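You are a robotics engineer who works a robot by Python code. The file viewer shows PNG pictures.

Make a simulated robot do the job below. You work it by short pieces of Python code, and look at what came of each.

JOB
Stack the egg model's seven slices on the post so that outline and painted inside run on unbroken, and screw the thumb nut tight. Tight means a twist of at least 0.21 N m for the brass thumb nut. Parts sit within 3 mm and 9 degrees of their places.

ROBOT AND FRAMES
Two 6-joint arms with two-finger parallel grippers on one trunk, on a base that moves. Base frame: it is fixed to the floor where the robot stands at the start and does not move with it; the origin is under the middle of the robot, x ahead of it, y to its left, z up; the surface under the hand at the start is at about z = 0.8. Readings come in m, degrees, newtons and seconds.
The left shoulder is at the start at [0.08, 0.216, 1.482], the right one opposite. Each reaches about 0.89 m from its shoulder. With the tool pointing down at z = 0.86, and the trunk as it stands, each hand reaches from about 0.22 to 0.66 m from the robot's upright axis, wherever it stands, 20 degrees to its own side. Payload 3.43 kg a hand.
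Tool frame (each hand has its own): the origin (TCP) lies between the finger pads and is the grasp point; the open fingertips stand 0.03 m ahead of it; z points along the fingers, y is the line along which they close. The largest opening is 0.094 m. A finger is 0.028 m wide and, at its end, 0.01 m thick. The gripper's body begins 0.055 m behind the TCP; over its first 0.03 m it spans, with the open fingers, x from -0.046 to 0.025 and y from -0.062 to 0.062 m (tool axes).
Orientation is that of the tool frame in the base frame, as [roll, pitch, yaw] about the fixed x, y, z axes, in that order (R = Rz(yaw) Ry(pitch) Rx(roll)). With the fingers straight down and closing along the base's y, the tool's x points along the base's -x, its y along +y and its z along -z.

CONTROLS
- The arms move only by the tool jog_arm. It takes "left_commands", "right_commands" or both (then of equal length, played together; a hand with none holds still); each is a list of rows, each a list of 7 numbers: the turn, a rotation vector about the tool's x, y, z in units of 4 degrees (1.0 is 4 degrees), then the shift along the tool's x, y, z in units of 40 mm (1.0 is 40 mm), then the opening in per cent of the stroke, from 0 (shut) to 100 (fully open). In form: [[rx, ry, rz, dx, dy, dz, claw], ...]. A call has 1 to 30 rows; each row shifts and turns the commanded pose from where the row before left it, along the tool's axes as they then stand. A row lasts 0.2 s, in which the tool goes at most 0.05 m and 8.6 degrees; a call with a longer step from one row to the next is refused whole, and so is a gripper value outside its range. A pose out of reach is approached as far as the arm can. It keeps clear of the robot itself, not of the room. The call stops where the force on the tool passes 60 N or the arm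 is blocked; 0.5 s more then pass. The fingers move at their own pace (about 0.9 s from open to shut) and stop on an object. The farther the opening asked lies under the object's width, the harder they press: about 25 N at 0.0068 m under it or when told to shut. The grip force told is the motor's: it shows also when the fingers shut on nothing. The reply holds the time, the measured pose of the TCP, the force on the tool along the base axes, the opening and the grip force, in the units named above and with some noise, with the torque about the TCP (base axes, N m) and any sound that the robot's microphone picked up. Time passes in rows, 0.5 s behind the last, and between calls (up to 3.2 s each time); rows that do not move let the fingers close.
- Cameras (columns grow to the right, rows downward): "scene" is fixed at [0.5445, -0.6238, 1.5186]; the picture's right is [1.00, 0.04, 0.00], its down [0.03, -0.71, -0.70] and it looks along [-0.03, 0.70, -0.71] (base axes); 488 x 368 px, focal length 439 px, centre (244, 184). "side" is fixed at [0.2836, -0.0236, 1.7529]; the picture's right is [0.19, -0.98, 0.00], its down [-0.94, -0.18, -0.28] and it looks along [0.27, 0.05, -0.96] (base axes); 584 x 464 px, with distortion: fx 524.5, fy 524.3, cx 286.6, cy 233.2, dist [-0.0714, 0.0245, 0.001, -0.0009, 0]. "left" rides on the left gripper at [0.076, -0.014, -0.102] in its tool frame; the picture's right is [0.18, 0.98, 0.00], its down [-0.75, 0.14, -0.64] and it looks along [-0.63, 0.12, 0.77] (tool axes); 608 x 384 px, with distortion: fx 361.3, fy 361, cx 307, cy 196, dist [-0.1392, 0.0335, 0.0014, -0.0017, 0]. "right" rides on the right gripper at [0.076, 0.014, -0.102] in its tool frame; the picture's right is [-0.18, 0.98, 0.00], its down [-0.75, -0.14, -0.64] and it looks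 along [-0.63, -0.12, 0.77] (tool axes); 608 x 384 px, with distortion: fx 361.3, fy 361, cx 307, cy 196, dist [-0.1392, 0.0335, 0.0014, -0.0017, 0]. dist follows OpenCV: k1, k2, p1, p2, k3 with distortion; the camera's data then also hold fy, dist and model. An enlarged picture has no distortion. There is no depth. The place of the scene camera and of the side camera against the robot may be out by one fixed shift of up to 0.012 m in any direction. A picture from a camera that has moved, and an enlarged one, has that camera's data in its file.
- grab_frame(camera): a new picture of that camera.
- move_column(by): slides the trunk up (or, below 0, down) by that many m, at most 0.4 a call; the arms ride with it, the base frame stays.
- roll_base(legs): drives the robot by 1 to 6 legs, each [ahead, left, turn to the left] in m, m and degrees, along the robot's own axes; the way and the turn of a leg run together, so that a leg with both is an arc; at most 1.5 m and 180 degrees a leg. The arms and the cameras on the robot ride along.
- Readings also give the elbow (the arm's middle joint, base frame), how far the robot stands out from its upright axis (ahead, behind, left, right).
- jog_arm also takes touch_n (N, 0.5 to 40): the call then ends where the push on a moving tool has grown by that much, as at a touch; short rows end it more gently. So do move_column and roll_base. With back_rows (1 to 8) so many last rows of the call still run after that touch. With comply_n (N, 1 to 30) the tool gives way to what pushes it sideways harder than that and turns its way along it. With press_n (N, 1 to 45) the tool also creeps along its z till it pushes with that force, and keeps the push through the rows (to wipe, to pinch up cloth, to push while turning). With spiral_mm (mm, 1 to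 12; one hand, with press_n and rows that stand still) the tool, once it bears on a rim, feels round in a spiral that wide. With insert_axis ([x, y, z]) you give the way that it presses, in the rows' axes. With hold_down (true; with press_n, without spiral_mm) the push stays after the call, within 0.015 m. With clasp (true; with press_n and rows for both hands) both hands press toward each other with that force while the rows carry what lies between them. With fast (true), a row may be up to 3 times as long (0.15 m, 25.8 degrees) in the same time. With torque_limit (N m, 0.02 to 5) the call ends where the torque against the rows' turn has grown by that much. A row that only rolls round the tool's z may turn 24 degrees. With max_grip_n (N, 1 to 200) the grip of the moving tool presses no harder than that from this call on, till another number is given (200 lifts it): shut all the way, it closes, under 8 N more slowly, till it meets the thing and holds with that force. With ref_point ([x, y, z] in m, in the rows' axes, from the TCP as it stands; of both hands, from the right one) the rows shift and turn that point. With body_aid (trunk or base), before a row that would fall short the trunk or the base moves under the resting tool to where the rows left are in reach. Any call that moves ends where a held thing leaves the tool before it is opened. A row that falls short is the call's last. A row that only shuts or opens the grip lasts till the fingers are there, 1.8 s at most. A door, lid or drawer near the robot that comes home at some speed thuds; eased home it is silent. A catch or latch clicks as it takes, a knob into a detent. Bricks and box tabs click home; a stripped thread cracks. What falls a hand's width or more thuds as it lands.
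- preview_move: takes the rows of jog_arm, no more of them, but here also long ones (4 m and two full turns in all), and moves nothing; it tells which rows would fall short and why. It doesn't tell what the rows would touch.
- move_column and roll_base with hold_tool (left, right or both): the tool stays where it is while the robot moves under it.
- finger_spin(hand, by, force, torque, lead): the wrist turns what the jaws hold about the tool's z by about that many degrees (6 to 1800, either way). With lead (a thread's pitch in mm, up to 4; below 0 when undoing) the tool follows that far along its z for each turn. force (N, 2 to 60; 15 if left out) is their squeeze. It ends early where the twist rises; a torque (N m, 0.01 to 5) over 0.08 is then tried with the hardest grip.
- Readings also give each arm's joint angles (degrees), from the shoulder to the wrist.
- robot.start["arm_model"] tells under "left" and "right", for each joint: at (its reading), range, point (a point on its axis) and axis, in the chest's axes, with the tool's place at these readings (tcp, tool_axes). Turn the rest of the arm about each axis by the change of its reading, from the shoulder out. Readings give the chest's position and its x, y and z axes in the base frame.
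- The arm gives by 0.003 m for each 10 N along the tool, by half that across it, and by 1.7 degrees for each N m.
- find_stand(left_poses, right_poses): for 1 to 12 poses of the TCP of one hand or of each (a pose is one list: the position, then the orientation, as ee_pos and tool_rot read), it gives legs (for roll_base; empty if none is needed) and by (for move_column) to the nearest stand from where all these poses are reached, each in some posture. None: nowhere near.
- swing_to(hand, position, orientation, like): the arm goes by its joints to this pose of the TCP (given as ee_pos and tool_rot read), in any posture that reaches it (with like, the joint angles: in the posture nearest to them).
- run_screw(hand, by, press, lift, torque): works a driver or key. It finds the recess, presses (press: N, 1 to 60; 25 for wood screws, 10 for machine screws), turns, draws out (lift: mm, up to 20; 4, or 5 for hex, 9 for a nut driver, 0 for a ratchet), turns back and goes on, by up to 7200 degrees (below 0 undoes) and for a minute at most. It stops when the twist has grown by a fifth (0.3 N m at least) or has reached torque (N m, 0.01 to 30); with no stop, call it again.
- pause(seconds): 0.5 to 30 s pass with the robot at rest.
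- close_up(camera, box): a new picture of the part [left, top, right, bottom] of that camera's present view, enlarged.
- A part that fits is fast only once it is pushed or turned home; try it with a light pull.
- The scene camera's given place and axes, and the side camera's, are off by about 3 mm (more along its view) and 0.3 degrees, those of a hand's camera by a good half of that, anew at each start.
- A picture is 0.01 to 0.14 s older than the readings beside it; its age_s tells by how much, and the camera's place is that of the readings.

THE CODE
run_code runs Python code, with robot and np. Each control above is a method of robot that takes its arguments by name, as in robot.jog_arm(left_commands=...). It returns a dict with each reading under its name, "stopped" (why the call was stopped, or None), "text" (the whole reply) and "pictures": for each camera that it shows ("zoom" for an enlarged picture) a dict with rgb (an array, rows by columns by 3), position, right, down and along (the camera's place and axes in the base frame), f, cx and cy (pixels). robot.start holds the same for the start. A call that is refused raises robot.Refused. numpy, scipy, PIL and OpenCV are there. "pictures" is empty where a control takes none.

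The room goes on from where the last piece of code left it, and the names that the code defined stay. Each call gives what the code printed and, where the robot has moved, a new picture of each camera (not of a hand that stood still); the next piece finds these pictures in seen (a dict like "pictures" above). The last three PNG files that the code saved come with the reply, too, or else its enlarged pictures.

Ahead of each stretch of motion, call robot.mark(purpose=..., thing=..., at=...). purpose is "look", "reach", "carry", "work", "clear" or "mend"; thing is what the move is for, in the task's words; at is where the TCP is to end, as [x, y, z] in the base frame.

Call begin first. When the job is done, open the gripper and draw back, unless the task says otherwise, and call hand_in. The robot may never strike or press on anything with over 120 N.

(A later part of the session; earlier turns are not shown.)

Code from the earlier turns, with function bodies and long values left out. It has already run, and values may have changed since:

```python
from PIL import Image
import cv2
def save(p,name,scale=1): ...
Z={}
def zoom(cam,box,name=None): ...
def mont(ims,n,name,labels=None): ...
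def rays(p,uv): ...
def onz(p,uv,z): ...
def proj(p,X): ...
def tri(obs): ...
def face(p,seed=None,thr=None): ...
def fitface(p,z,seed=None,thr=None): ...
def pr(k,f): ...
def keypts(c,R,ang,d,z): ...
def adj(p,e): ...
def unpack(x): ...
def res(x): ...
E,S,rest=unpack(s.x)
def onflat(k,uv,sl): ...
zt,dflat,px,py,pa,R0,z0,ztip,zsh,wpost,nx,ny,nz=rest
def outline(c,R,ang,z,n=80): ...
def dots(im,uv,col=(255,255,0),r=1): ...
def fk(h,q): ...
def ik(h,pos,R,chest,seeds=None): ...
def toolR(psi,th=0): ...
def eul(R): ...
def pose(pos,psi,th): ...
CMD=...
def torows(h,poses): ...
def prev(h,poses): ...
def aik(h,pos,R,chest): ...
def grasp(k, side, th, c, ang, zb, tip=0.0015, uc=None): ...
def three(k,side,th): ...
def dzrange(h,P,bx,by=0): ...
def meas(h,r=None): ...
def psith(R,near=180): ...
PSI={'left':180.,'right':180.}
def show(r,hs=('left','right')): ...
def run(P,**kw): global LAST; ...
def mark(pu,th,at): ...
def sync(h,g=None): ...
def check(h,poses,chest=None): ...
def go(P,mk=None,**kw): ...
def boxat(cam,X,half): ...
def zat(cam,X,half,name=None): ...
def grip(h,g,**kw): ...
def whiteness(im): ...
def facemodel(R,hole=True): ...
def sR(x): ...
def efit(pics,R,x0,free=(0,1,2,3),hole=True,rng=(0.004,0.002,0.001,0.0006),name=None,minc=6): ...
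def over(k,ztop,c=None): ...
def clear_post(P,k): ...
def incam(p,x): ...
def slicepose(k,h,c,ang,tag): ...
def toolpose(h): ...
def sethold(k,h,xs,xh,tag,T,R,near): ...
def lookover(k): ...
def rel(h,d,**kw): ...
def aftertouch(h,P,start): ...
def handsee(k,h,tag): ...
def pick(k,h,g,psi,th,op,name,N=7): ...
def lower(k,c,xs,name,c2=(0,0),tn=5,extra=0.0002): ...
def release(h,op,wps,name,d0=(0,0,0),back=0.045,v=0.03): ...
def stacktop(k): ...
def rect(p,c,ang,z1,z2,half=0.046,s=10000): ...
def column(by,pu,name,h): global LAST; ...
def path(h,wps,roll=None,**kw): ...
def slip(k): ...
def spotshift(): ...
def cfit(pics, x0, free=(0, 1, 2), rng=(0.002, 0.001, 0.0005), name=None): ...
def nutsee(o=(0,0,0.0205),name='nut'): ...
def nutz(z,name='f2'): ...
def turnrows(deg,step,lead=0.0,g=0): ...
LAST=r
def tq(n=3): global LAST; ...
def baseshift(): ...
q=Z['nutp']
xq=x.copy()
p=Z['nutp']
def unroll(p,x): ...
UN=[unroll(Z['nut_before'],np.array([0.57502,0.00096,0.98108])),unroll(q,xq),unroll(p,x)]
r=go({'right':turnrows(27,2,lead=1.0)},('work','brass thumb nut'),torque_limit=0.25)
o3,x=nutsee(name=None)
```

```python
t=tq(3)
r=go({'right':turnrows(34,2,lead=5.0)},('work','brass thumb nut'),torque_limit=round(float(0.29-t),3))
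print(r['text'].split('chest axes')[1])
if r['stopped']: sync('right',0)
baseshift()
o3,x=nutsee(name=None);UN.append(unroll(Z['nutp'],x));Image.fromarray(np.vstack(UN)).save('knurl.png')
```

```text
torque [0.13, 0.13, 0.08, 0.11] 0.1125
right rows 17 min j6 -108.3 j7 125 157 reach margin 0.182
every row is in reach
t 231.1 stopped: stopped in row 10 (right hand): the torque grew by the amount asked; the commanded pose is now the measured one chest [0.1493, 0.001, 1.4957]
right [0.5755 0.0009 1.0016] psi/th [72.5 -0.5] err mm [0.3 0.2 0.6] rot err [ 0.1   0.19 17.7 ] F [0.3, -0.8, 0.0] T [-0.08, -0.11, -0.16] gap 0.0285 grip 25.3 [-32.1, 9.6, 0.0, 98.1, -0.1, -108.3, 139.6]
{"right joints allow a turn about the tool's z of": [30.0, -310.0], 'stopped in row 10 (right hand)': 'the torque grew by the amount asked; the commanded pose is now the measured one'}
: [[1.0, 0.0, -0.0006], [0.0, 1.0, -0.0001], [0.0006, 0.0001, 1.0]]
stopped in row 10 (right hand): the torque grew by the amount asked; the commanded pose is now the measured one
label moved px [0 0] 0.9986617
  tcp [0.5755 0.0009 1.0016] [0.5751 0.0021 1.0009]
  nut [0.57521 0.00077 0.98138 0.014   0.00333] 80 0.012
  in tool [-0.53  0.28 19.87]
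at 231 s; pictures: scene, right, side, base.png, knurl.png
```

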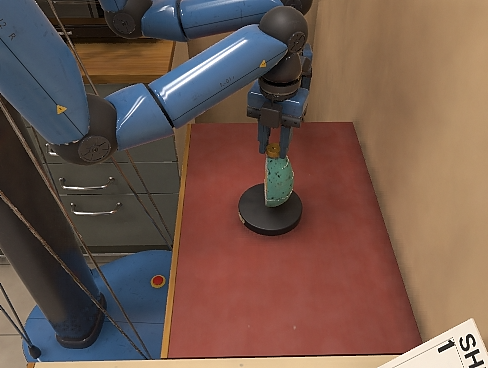

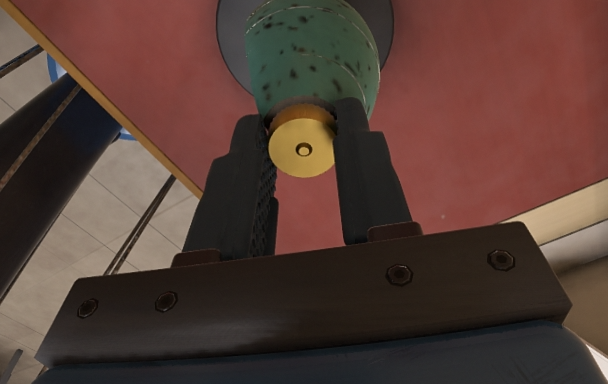

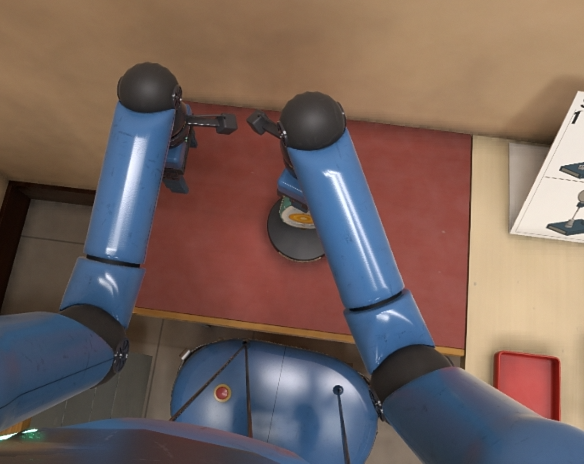

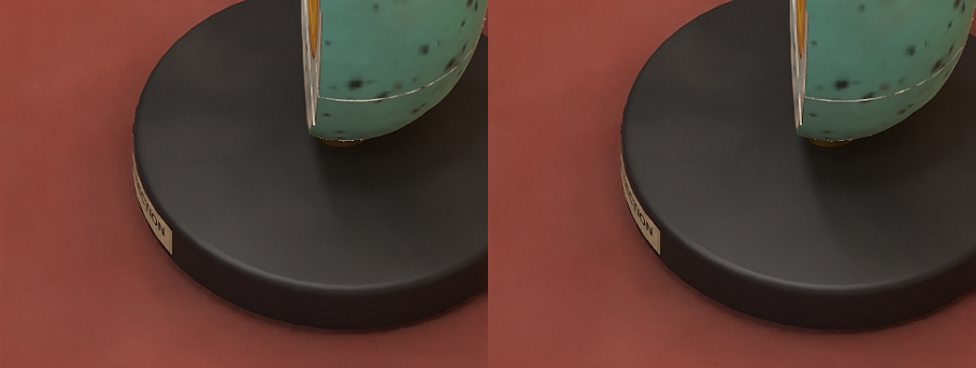

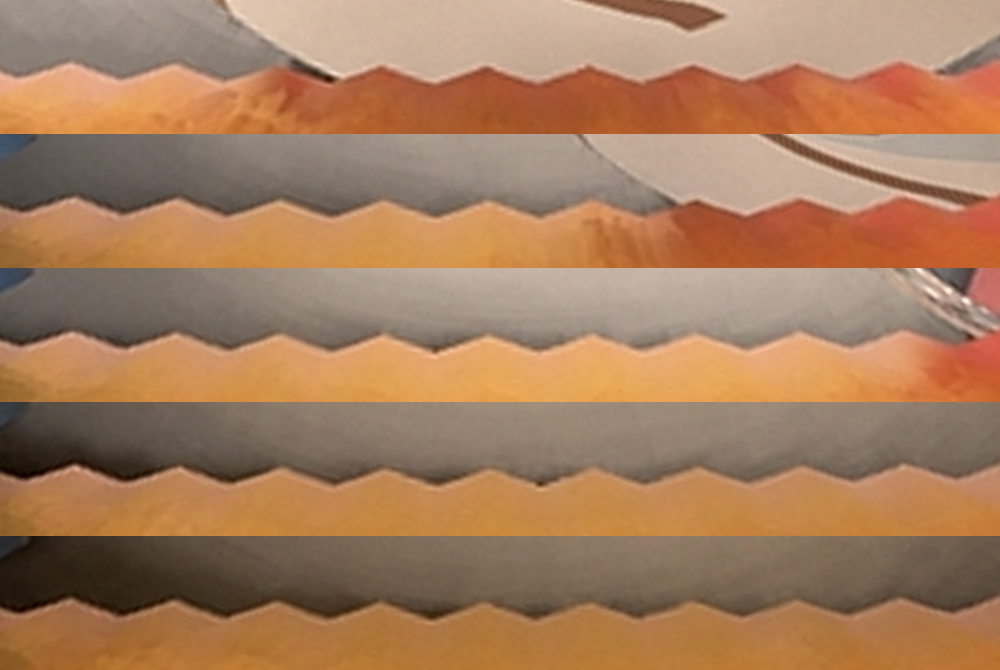

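```python
r=go({'right':turnrows(2.0,0.2,lead=1.0)},('work','brass thumb nut'))
t=tq(3)
```

```text
right rows 10 min j6 -108.4 j7 140 141 reach margin 0.182
every row is in reach
t 233.2 stopped: None chest [0.1492, 0.0011, 1.4956]
right [0.5754 0.0008 1.0016] psi/th [71.3 -0.4] err mm [-0.1 -0.1  0. ] rot err [ 0.08 -0.11  0.8 ] F [2.1, 2.3, 1.0] T [0.02, -0.06, 0.28] gap 0.0283 grip 25.0 [-32.0, 9.4, 0.0, 98.3, 0.0, -108.2, 140.6]
{"right joints allow a turn about the tool's z of": [30.0, -310.0]}
torque [0.28, 0.15, 0.18, 0.16] 0.19250000000000003
at 235 s; pictures: scene, side
```

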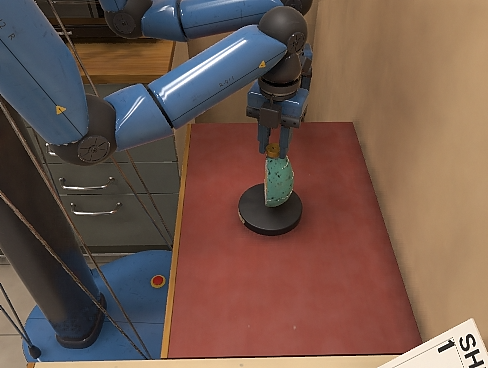

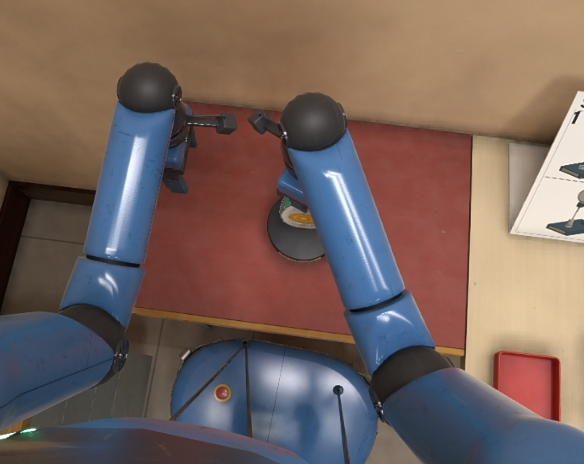

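```python
print(LAST['right_joint angles'])
v=[]
for i in range(3):
    r=run({'right':turnrows(0.8,0.2,lead=1.0)});v.append(r['right_wrist_torque'][2])
    if v[-1]>0.36: break
print(v);baseshift()
o3,x=nutsee(name=None);UN.append(unroll(Z['nutp'],x));Image.fromarray(np.vstack(UN[-3:])).save('knurl.png')
```

```text
[-32.0, 9.4, 0.0, 98.4, 0.0, -108.1, 140.9]
t 235.8 stopped: None chest [0.1493, 0.0015, 1.4956]
right [0.5754 0.0008 1.0015] psi/th [70.8 -0.4] err mm [-0.1 -0.1 -0.1] rot err [ 0.12 -0.02  1.1 ] F [1.4, 2.1, 1.4] T [0.08, 0.1, 0.24] gap 0.0283 grip 24.5 [-32.0, 9.4, 0.0, 98.3, 0.0, -108.2, 141.2]
{"right joints allow a turn about the tool's z of": [30.0, -310.0]}
t 236.9 stopped: None chest [0.1486, -0.0008, 1.4961]
right [0.5754 0.0008 1.0015] psi/th [70.1 -0.4] err mm [-0.1 -0.1 -0.1] rot err [ 0.09 -0.11  1.2 ] F [0.7, 0.0, 1.5] T [-0.14, -0.12, 0.25] gap 0.0283 grip 24.9 [-32.0, 9.5, 0.0, 98.2, 0.0, -108.1, 141.9]
{"right joints allow a turn about the tool's z of": [30.0, -310.0]}
t 238.0 stopped: None chest [0.1507, -0.0002, 1.4965]
right [0.5754 0.0008 1.0015] psi/th [68.9 -0.6] err mm [-0.1 -0.1 -0.1] rot err [-0.09 -0.03  0.8 ] F [2.0, 0.2, 1.9] T [-0.04, -0.06, 0.32] gap 0.0284 grip 25.4 [-32.1, 9.5, 0.0, 98.2, -0.1, -108.3, 143.2]
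{"right joints allow a turn about the tool's z of": [20.0, -310.0]}
[0.24, 0.25, 0.32]
label moved px [0 0] 0.99654526
  tcp [0.5754 0.0008 1.0015] [0.5759 0.0005 1.0015]
  nut [0.57564 0.00016 0.98141 0.014   0.00333] 78 0.015
  in tool [-0.26  0.26 20.1 ]
at 238 s; pictures: scene, side, base.png, knurl.png
```

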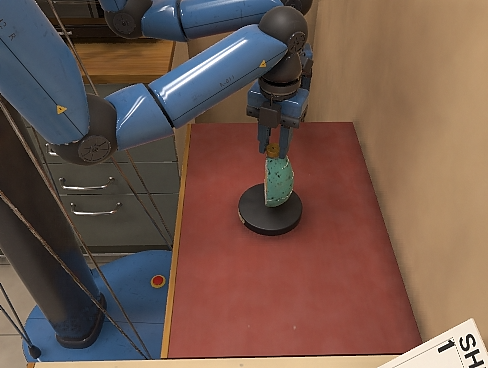

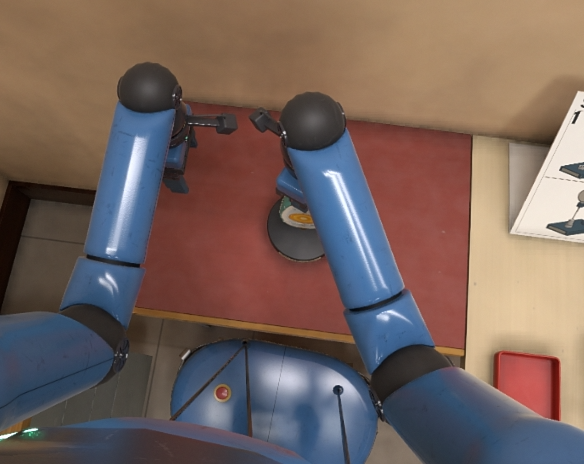

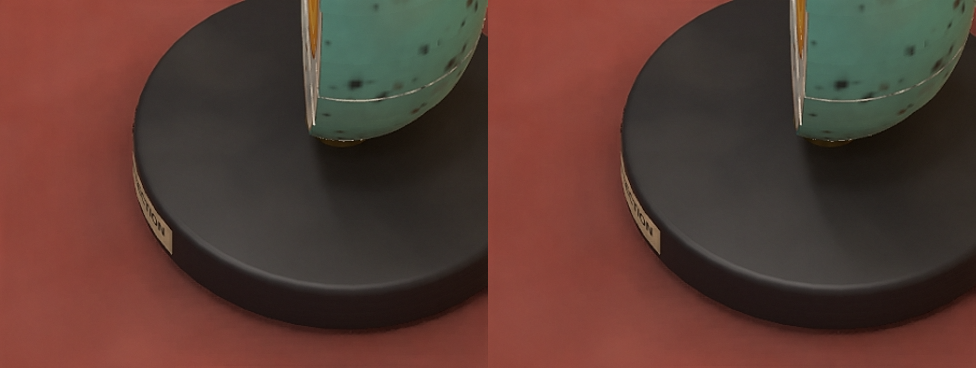

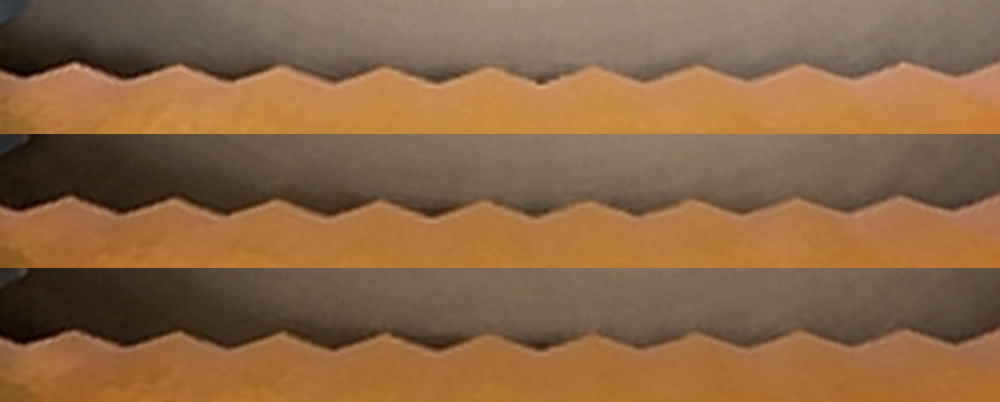

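```python
print('left force',LAST['left_contact_force'],LAST['left_wrist_torque'])
zoom('side',[205,90,290,157],'gap')
assert np.linalg.norm(LAST['left_contact_force'])<1.8 and abs(LAST['left_wrist_torque'][2])<0.08
p,R,_=CMD['right'];CMD['right'][2]=65;psi,th=psith(R,PSI['right'])
P=[(p,R,65)]*3+path('right',[(p+[0,0,0.022],psi,0,65),([0.595,-0.06,1.026],psi,0,75),([0.63,-0.21,0.99],psi,0,90)],roll=0,v=0.03)
r=go({'right':P},('clear','brass thumb nut'))
print(r['text'].split('chest axes')[1])
a=adj(zat('side',[px-0.005,py,0.92],0.045),E['side']);b=adj(zat('scene',[px,py,0.91],0.085),E['scene'])
mont([a['rgb'],b['rgb']],2,'final.png')
Image.fromarray(rect(a,[px,py],pa,0.972,0.83,half=0.048,s=5000)).save('paint.png')
y=cfit([adj(zat('side',[px,py,0.98],0.025),E['side']),adj(zat('scene',[px,py,0.98],0.025),E['scene'])],[px,py,0.981,.0141,.00333])
```

```text
left force [-0.4, 0.4, 0.0] [-0.01, -0.01, -0.02]
right rows 13 min j6 -112.7 j7 144 113 reach margin 0.182
every row is in reach
t 242.3 stopped: None chest [0.1505, -0.0007, 1.4945]
right [ 0.6302 -0.2086  0.9864] psi/th [68.7  0.1] err mm [ 0.2  1.4 -3.6] rot err [ 0.06 -0.13  0.6 ] F [1.1, -0.3, 0.2] T [0.02, 0.01, -0.01] gap 0.0841 grip 0.0 [-1.1, 7.7, 0.0, 97.9, -0.1, -105.5, 112.4]
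{"right joints allow a turn about the tool's z of": [60.0, -280.0]}
: [[1.0, 0.0, -0.0002], [0.0, 1.0, 0.0], [0.0002, 0.0, 1.0]]
  nut [0.57705 0.00033 0.97884 0.0141  0.00333] 90 0.02
at 242 s; pictures: scene, right, side, gap.png, final.png, paint.png
```

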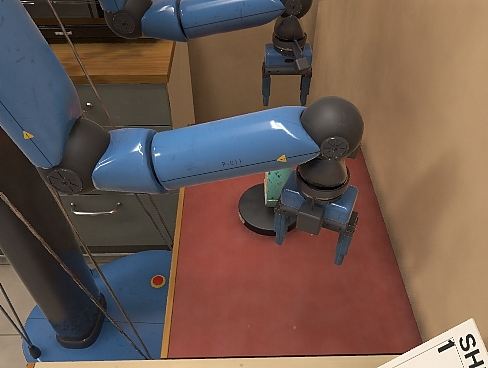

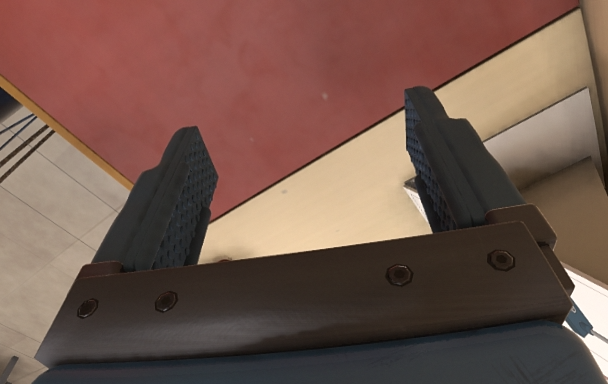

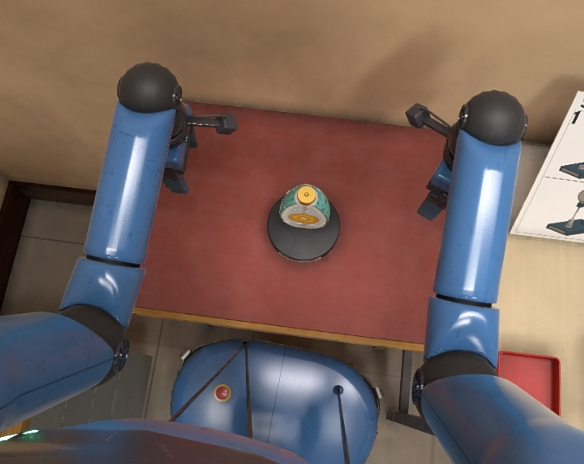

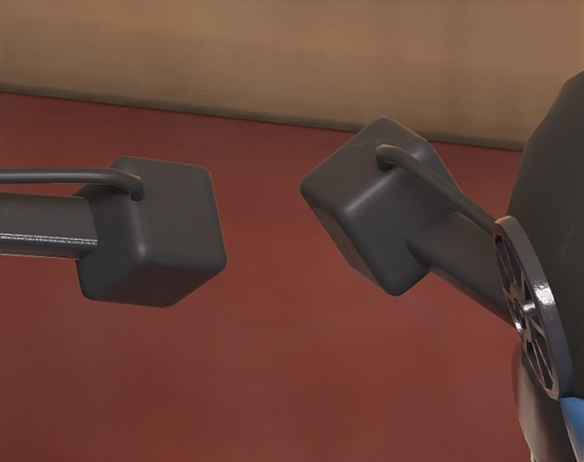

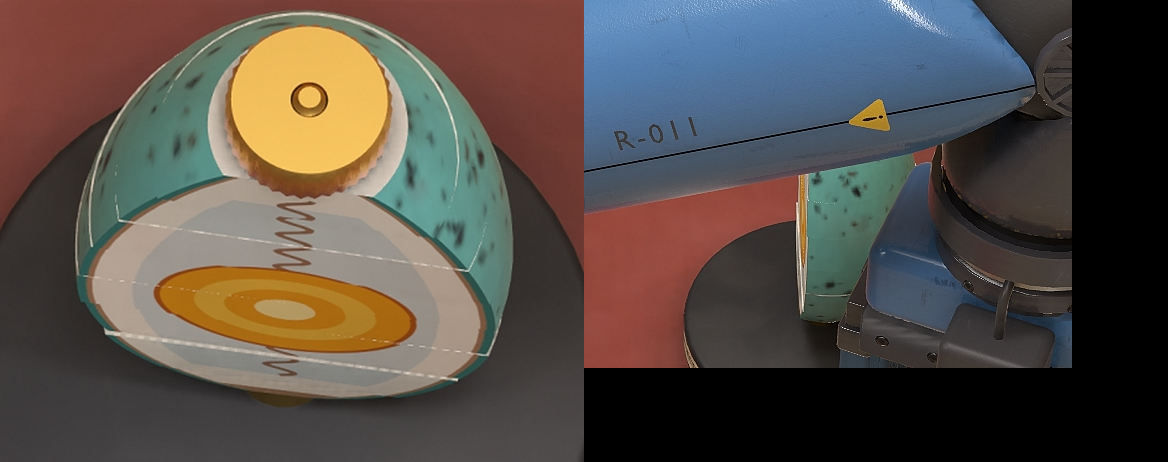

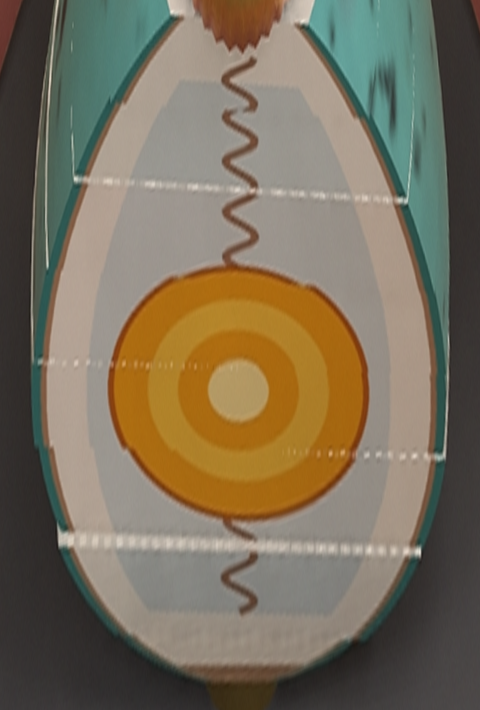

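Request:
hand_in()

```text
Handed in.
```

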